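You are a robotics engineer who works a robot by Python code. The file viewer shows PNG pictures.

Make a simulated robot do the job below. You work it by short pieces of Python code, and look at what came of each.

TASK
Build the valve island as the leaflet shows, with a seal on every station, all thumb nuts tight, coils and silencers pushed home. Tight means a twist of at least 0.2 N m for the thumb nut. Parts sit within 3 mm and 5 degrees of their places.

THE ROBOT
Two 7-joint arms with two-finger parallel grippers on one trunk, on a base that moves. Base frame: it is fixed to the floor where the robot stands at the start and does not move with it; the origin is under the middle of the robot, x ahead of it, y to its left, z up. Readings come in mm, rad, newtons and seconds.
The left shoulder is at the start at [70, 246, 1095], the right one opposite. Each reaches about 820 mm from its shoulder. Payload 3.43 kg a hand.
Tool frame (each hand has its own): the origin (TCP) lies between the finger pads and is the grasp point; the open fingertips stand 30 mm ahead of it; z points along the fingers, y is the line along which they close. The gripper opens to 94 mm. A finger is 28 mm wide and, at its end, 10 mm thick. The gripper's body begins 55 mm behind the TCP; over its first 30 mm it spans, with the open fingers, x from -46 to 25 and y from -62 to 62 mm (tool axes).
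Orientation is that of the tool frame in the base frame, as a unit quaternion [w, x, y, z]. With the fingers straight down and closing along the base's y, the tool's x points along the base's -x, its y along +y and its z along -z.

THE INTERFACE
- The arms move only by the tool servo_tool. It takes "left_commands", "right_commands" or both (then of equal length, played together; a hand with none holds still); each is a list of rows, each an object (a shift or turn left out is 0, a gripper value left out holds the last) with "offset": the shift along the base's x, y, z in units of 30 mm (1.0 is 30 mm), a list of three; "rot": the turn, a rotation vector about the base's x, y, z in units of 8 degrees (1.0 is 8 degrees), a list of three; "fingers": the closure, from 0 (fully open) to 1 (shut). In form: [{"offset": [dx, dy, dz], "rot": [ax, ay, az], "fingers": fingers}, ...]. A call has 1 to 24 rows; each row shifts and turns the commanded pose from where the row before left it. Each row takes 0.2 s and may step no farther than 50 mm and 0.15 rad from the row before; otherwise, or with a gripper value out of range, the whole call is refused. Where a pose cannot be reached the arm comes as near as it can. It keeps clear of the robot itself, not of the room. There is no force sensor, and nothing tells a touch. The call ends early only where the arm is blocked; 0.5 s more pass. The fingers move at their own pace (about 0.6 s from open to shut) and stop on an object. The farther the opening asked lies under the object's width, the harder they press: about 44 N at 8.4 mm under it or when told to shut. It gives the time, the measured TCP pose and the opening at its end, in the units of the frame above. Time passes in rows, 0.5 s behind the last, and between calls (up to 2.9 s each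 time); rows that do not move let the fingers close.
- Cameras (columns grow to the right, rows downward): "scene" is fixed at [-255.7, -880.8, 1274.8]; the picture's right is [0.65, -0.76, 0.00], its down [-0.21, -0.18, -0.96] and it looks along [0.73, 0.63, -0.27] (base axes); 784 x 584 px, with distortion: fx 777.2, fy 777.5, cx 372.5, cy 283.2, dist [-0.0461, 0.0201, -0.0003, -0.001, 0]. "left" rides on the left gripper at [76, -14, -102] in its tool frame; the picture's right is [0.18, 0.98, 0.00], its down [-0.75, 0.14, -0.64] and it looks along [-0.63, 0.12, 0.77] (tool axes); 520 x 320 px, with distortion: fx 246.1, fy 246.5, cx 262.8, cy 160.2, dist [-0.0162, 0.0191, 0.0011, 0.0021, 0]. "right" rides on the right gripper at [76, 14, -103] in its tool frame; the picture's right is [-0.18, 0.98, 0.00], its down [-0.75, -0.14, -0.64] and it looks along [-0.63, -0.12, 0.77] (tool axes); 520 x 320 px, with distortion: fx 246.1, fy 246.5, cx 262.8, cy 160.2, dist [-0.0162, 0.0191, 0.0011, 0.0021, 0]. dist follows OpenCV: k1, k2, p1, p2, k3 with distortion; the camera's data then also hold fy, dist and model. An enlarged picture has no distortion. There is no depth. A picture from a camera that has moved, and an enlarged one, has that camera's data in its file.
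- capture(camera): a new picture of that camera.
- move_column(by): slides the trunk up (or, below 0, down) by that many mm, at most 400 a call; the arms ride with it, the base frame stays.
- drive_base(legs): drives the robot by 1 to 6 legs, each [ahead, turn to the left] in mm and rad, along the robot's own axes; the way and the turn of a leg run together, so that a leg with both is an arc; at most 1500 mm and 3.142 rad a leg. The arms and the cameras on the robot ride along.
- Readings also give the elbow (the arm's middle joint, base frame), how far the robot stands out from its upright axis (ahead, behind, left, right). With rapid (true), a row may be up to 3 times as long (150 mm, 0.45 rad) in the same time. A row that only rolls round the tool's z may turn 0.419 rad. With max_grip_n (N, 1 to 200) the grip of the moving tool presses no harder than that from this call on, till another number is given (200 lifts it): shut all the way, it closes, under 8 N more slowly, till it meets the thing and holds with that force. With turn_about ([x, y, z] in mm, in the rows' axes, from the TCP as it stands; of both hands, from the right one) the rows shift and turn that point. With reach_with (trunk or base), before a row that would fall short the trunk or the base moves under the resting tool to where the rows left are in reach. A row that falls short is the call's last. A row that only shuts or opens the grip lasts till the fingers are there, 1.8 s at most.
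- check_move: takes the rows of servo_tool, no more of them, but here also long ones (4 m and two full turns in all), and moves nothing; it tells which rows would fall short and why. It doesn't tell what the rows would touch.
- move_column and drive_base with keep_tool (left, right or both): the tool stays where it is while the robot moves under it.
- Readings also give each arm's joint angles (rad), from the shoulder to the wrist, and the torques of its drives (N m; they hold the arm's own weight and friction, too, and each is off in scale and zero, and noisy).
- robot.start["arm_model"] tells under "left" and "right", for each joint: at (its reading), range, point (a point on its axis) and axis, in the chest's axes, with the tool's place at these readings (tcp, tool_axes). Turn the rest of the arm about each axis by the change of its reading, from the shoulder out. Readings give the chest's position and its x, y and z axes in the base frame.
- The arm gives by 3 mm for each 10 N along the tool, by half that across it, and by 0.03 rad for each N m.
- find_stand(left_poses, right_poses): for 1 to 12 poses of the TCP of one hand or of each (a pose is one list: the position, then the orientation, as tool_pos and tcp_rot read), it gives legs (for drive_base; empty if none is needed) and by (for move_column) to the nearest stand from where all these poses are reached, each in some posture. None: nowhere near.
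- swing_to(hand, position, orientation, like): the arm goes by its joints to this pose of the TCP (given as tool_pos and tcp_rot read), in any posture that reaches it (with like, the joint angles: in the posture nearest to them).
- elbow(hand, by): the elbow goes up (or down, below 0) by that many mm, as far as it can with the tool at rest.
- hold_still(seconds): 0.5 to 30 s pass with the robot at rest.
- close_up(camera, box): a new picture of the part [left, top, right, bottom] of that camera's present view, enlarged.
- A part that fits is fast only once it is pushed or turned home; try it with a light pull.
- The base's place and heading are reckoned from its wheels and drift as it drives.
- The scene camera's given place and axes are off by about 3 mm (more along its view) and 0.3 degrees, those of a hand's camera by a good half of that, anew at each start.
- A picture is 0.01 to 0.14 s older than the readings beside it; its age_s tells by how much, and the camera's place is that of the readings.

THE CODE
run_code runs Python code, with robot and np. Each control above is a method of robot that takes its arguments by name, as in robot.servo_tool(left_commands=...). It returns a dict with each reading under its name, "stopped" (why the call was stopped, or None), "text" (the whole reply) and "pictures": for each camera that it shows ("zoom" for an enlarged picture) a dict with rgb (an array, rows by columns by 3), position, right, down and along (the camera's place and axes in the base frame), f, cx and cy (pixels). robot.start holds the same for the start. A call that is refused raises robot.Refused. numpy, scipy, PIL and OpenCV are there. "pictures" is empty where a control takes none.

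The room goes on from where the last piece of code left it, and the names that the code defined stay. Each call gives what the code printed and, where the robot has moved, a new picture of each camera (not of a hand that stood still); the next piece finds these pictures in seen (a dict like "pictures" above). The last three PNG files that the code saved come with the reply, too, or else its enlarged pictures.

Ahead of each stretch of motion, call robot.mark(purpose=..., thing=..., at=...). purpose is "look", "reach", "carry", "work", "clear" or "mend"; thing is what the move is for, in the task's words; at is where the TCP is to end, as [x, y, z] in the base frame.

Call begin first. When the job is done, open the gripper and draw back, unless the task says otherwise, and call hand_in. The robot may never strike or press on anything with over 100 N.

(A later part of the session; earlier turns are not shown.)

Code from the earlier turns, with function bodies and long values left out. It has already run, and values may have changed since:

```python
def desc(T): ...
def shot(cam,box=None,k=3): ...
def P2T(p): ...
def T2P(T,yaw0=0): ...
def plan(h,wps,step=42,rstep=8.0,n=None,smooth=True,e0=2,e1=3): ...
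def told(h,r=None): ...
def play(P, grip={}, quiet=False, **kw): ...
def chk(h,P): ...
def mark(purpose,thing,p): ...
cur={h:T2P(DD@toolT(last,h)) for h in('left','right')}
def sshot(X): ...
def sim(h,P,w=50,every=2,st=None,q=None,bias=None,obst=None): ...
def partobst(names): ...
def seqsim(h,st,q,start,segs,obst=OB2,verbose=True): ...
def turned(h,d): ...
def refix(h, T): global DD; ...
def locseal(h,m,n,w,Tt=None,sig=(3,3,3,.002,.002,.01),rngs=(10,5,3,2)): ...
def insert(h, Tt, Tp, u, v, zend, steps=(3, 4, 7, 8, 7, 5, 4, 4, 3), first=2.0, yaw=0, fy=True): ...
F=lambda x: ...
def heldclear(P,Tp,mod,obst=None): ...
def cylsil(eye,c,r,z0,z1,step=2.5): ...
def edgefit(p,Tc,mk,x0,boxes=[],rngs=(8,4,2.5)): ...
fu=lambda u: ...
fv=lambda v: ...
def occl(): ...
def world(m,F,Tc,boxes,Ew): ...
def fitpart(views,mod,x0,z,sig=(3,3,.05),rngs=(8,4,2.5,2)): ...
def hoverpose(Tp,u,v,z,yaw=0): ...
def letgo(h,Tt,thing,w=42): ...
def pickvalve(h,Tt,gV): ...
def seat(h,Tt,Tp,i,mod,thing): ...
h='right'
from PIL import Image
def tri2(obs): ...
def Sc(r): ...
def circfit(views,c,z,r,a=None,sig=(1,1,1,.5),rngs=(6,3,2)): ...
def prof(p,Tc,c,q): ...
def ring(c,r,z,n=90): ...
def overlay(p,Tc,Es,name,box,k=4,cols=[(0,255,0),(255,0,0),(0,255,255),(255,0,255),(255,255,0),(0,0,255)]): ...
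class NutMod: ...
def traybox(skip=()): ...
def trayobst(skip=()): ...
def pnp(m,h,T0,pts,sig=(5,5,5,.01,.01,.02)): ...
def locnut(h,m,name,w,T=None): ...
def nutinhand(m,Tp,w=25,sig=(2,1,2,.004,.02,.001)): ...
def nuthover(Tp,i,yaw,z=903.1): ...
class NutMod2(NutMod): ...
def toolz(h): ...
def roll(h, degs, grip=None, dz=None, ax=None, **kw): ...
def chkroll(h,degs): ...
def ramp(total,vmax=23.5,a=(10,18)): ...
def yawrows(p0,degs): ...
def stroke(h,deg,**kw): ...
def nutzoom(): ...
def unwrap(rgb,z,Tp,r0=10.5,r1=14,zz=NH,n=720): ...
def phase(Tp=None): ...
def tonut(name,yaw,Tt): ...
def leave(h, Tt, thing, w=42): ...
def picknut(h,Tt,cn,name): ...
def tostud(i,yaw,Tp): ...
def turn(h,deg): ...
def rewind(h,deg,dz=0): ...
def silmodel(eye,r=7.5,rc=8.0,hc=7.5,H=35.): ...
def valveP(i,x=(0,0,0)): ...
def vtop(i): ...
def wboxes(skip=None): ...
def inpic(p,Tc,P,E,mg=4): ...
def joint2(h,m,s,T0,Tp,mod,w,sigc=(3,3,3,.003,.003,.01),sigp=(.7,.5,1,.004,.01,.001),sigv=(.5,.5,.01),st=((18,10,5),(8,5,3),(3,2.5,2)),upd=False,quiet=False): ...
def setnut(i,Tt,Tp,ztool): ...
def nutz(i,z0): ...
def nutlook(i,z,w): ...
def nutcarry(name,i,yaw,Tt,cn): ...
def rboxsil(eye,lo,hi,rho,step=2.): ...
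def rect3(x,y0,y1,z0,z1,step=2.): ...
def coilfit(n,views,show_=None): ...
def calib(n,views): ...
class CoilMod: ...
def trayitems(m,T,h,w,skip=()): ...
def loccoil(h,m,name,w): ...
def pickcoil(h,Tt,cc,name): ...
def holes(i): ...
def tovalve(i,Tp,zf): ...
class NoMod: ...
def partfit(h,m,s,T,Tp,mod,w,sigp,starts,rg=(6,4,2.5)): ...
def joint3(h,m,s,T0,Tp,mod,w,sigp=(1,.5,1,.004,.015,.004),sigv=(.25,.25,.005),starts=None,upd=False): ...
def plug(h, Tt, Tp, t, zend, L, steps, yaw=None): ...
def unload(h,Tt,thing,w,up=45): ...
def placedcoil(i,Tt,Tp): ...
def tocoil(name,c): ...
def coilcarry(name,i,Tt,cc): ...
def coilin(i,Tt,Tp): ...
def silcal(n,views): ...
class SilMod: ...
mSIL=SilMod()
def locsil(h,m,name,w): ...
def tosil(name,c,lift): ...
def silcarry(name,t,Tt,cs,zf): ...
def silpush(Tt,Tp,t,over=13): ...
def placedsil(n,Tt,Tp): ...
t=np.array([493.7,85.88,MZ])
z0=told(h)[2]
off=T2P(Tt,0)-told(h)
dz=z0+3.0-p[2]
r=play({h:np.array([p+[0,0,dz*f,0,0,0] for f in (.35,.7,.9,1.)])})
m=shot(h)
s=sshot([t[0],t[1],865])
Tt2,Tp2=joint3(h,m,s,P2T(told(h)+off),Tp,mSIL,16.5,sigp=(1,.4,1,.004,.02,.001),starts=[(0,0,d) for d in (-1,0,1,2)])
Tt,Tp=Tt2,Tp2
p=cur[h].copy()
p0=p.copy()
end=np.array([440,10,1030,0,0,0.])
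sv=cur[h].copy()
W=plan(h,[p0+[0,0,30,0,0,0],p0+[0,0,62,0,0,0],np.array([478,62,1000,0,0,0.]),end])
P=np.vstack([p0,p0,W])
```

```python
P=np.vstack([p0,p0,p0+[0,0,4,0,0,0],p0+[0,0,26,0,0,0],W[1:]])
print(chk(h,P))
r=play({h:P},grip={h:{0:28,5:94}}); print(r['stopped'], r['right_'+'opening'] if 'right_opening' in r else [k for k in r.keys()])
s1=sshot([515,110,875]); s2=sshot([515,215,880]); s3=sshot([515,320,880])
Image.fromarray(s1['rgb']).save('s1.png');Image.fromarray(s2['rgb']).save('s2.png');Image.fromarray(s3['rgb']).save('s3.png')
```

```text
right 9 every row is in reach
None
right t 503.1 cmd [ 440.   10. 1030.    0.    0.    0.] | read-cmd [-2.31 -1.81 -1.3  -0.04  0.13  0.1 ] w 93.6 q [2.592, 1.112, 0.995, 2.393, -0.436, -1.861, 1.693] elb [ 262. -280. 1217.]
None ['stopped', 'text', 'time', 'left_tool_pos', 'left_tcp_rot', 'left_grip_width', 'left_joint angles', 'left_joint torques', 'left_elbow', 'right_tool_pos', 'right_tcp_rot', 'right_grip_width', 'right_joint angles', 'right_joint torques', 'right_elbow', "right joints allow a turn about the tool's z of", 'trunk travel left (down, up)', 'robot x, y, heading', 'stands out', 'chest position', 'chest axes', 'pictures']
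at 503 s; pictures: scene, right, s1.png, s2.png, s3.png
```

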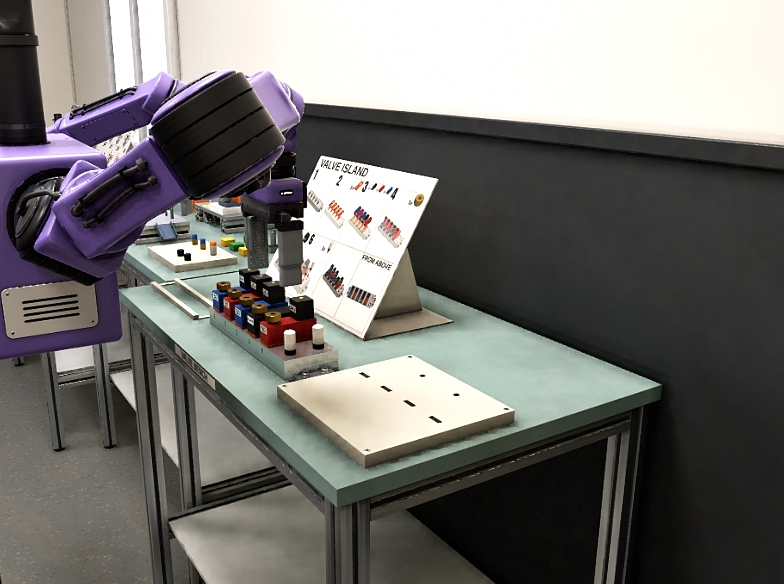

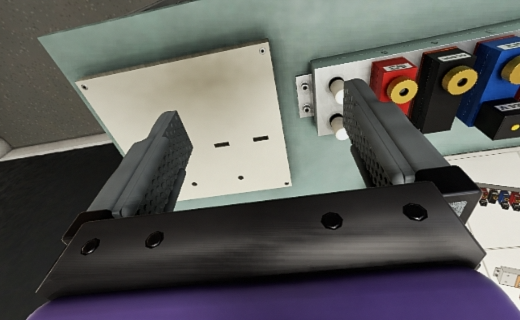

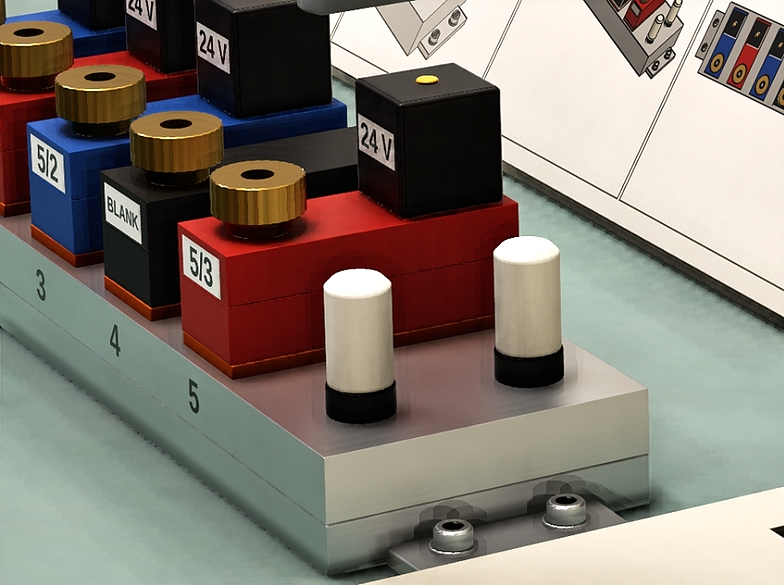

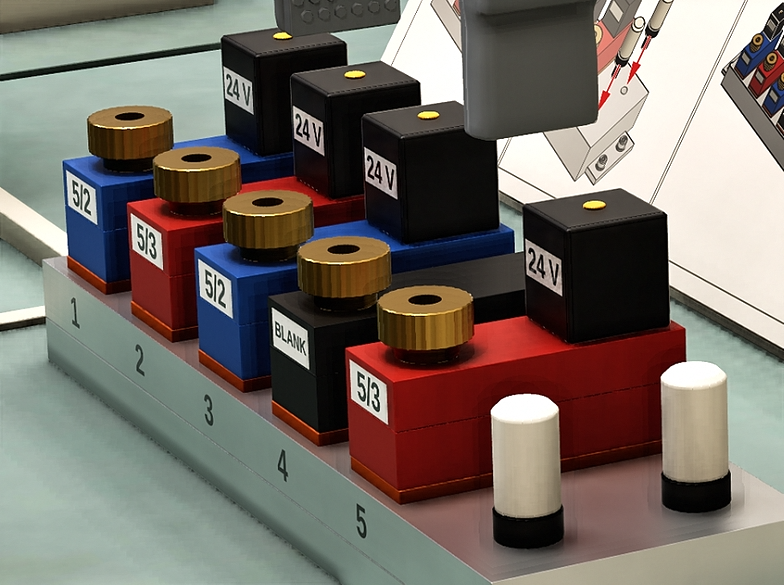

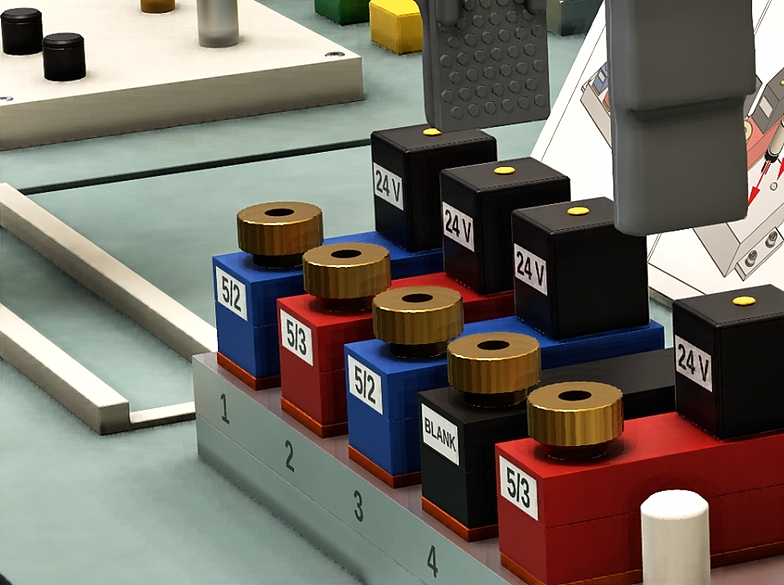

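```python
z=robot.close_up(camera='scene',box=[285,150,445,345])['pictures']['zoom']
Image.fromarray(z['rgb']).save('l1.png')
z2=robot.close_up(camera='scene',box=[305,245,405,320])['pictures']['zoom']
Image.fromarray(z2['rgb']).save('l2.png')
import io,contextlib
for i in range(5):
    try: print(i+1, nutz(i,887.3))
    except Exception as e: print(i,e)
Image.fromarray(z['rgb']).save('l1.png');Image.fromarray(z2['rgb']).save('l2.png')
z3=robot.close_up(camera='right',box=[280,20,520,170])['pictures']['zoom']
Image.fromarray(z3['rgb']).save('l3.png')
```

```text
0 0
nut 1 foot z 887.2 side -0.02 40 1.0
2 887.1975372278391
nut 2 foot z 887.2 side 0.09 40 1.0
3 887.1987765158693
nut 3 foot z 887.2 side 0.11 40 1.0
4 887.1964791879877
nut 4 foot z 887.29 side 0.06 40 1.0
5 887.2927179379125
at 503 s; pictures: l1.png, l2.png, l3.png
```

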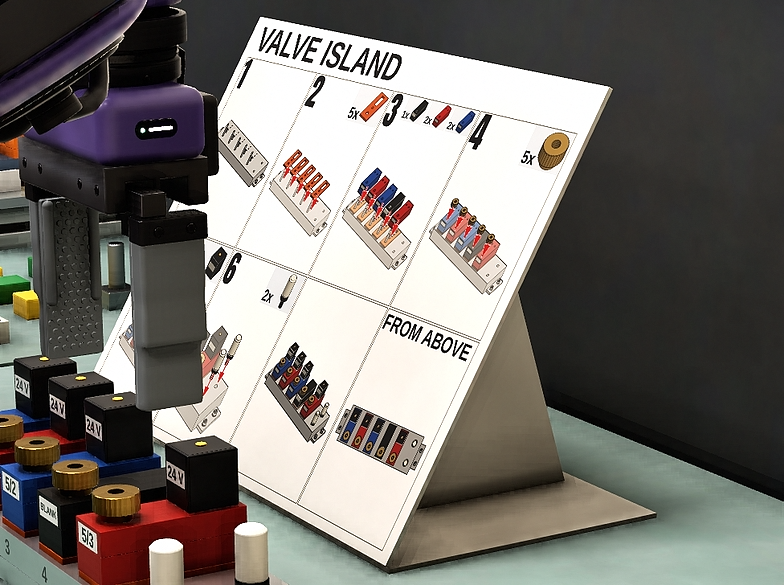

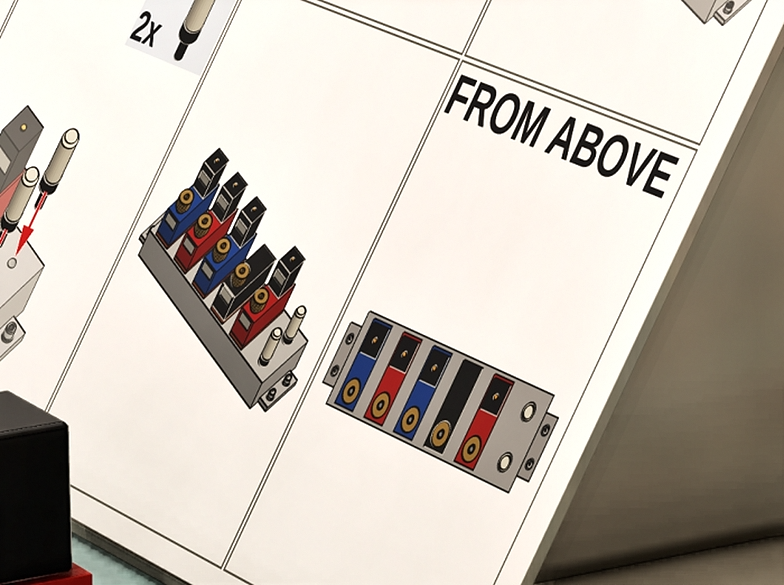

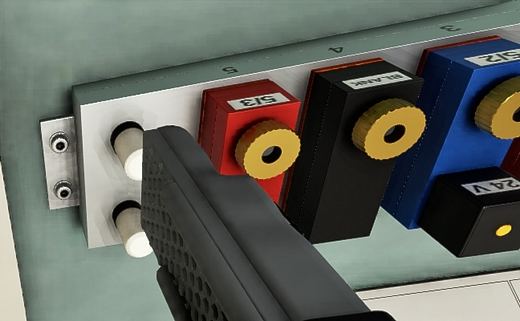

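```python
print(nutz(5,887.3)); print(told('left'),told('right'))
```

```text
nut 5 foot z 887.28 side 0.12 40 1.0
887.2776515392834
[ 466.54  533.89 1028.4  -136.56   -0.45   -0.1 ] [ 437.69    8.19 1028.7    -0.04    0.13    0.1 ]
at 503 s; pictures: b.png
```

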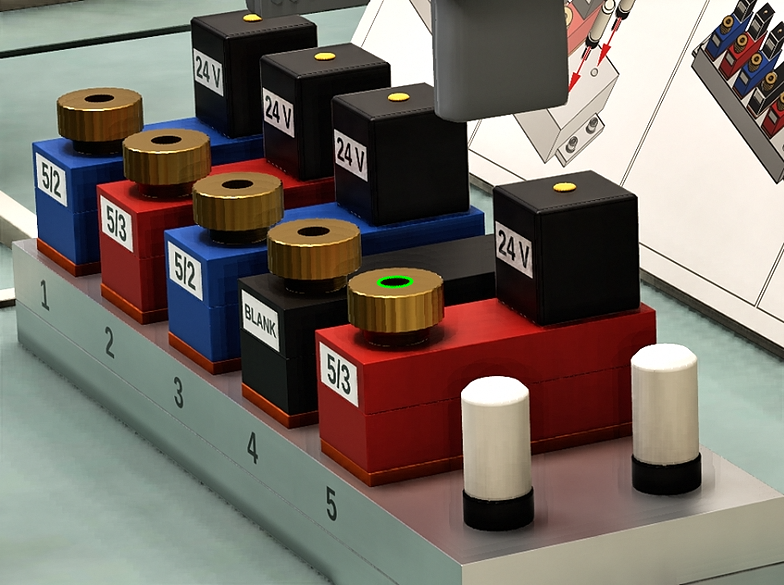

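Request:
hand_in()

```text
Handed in.
```

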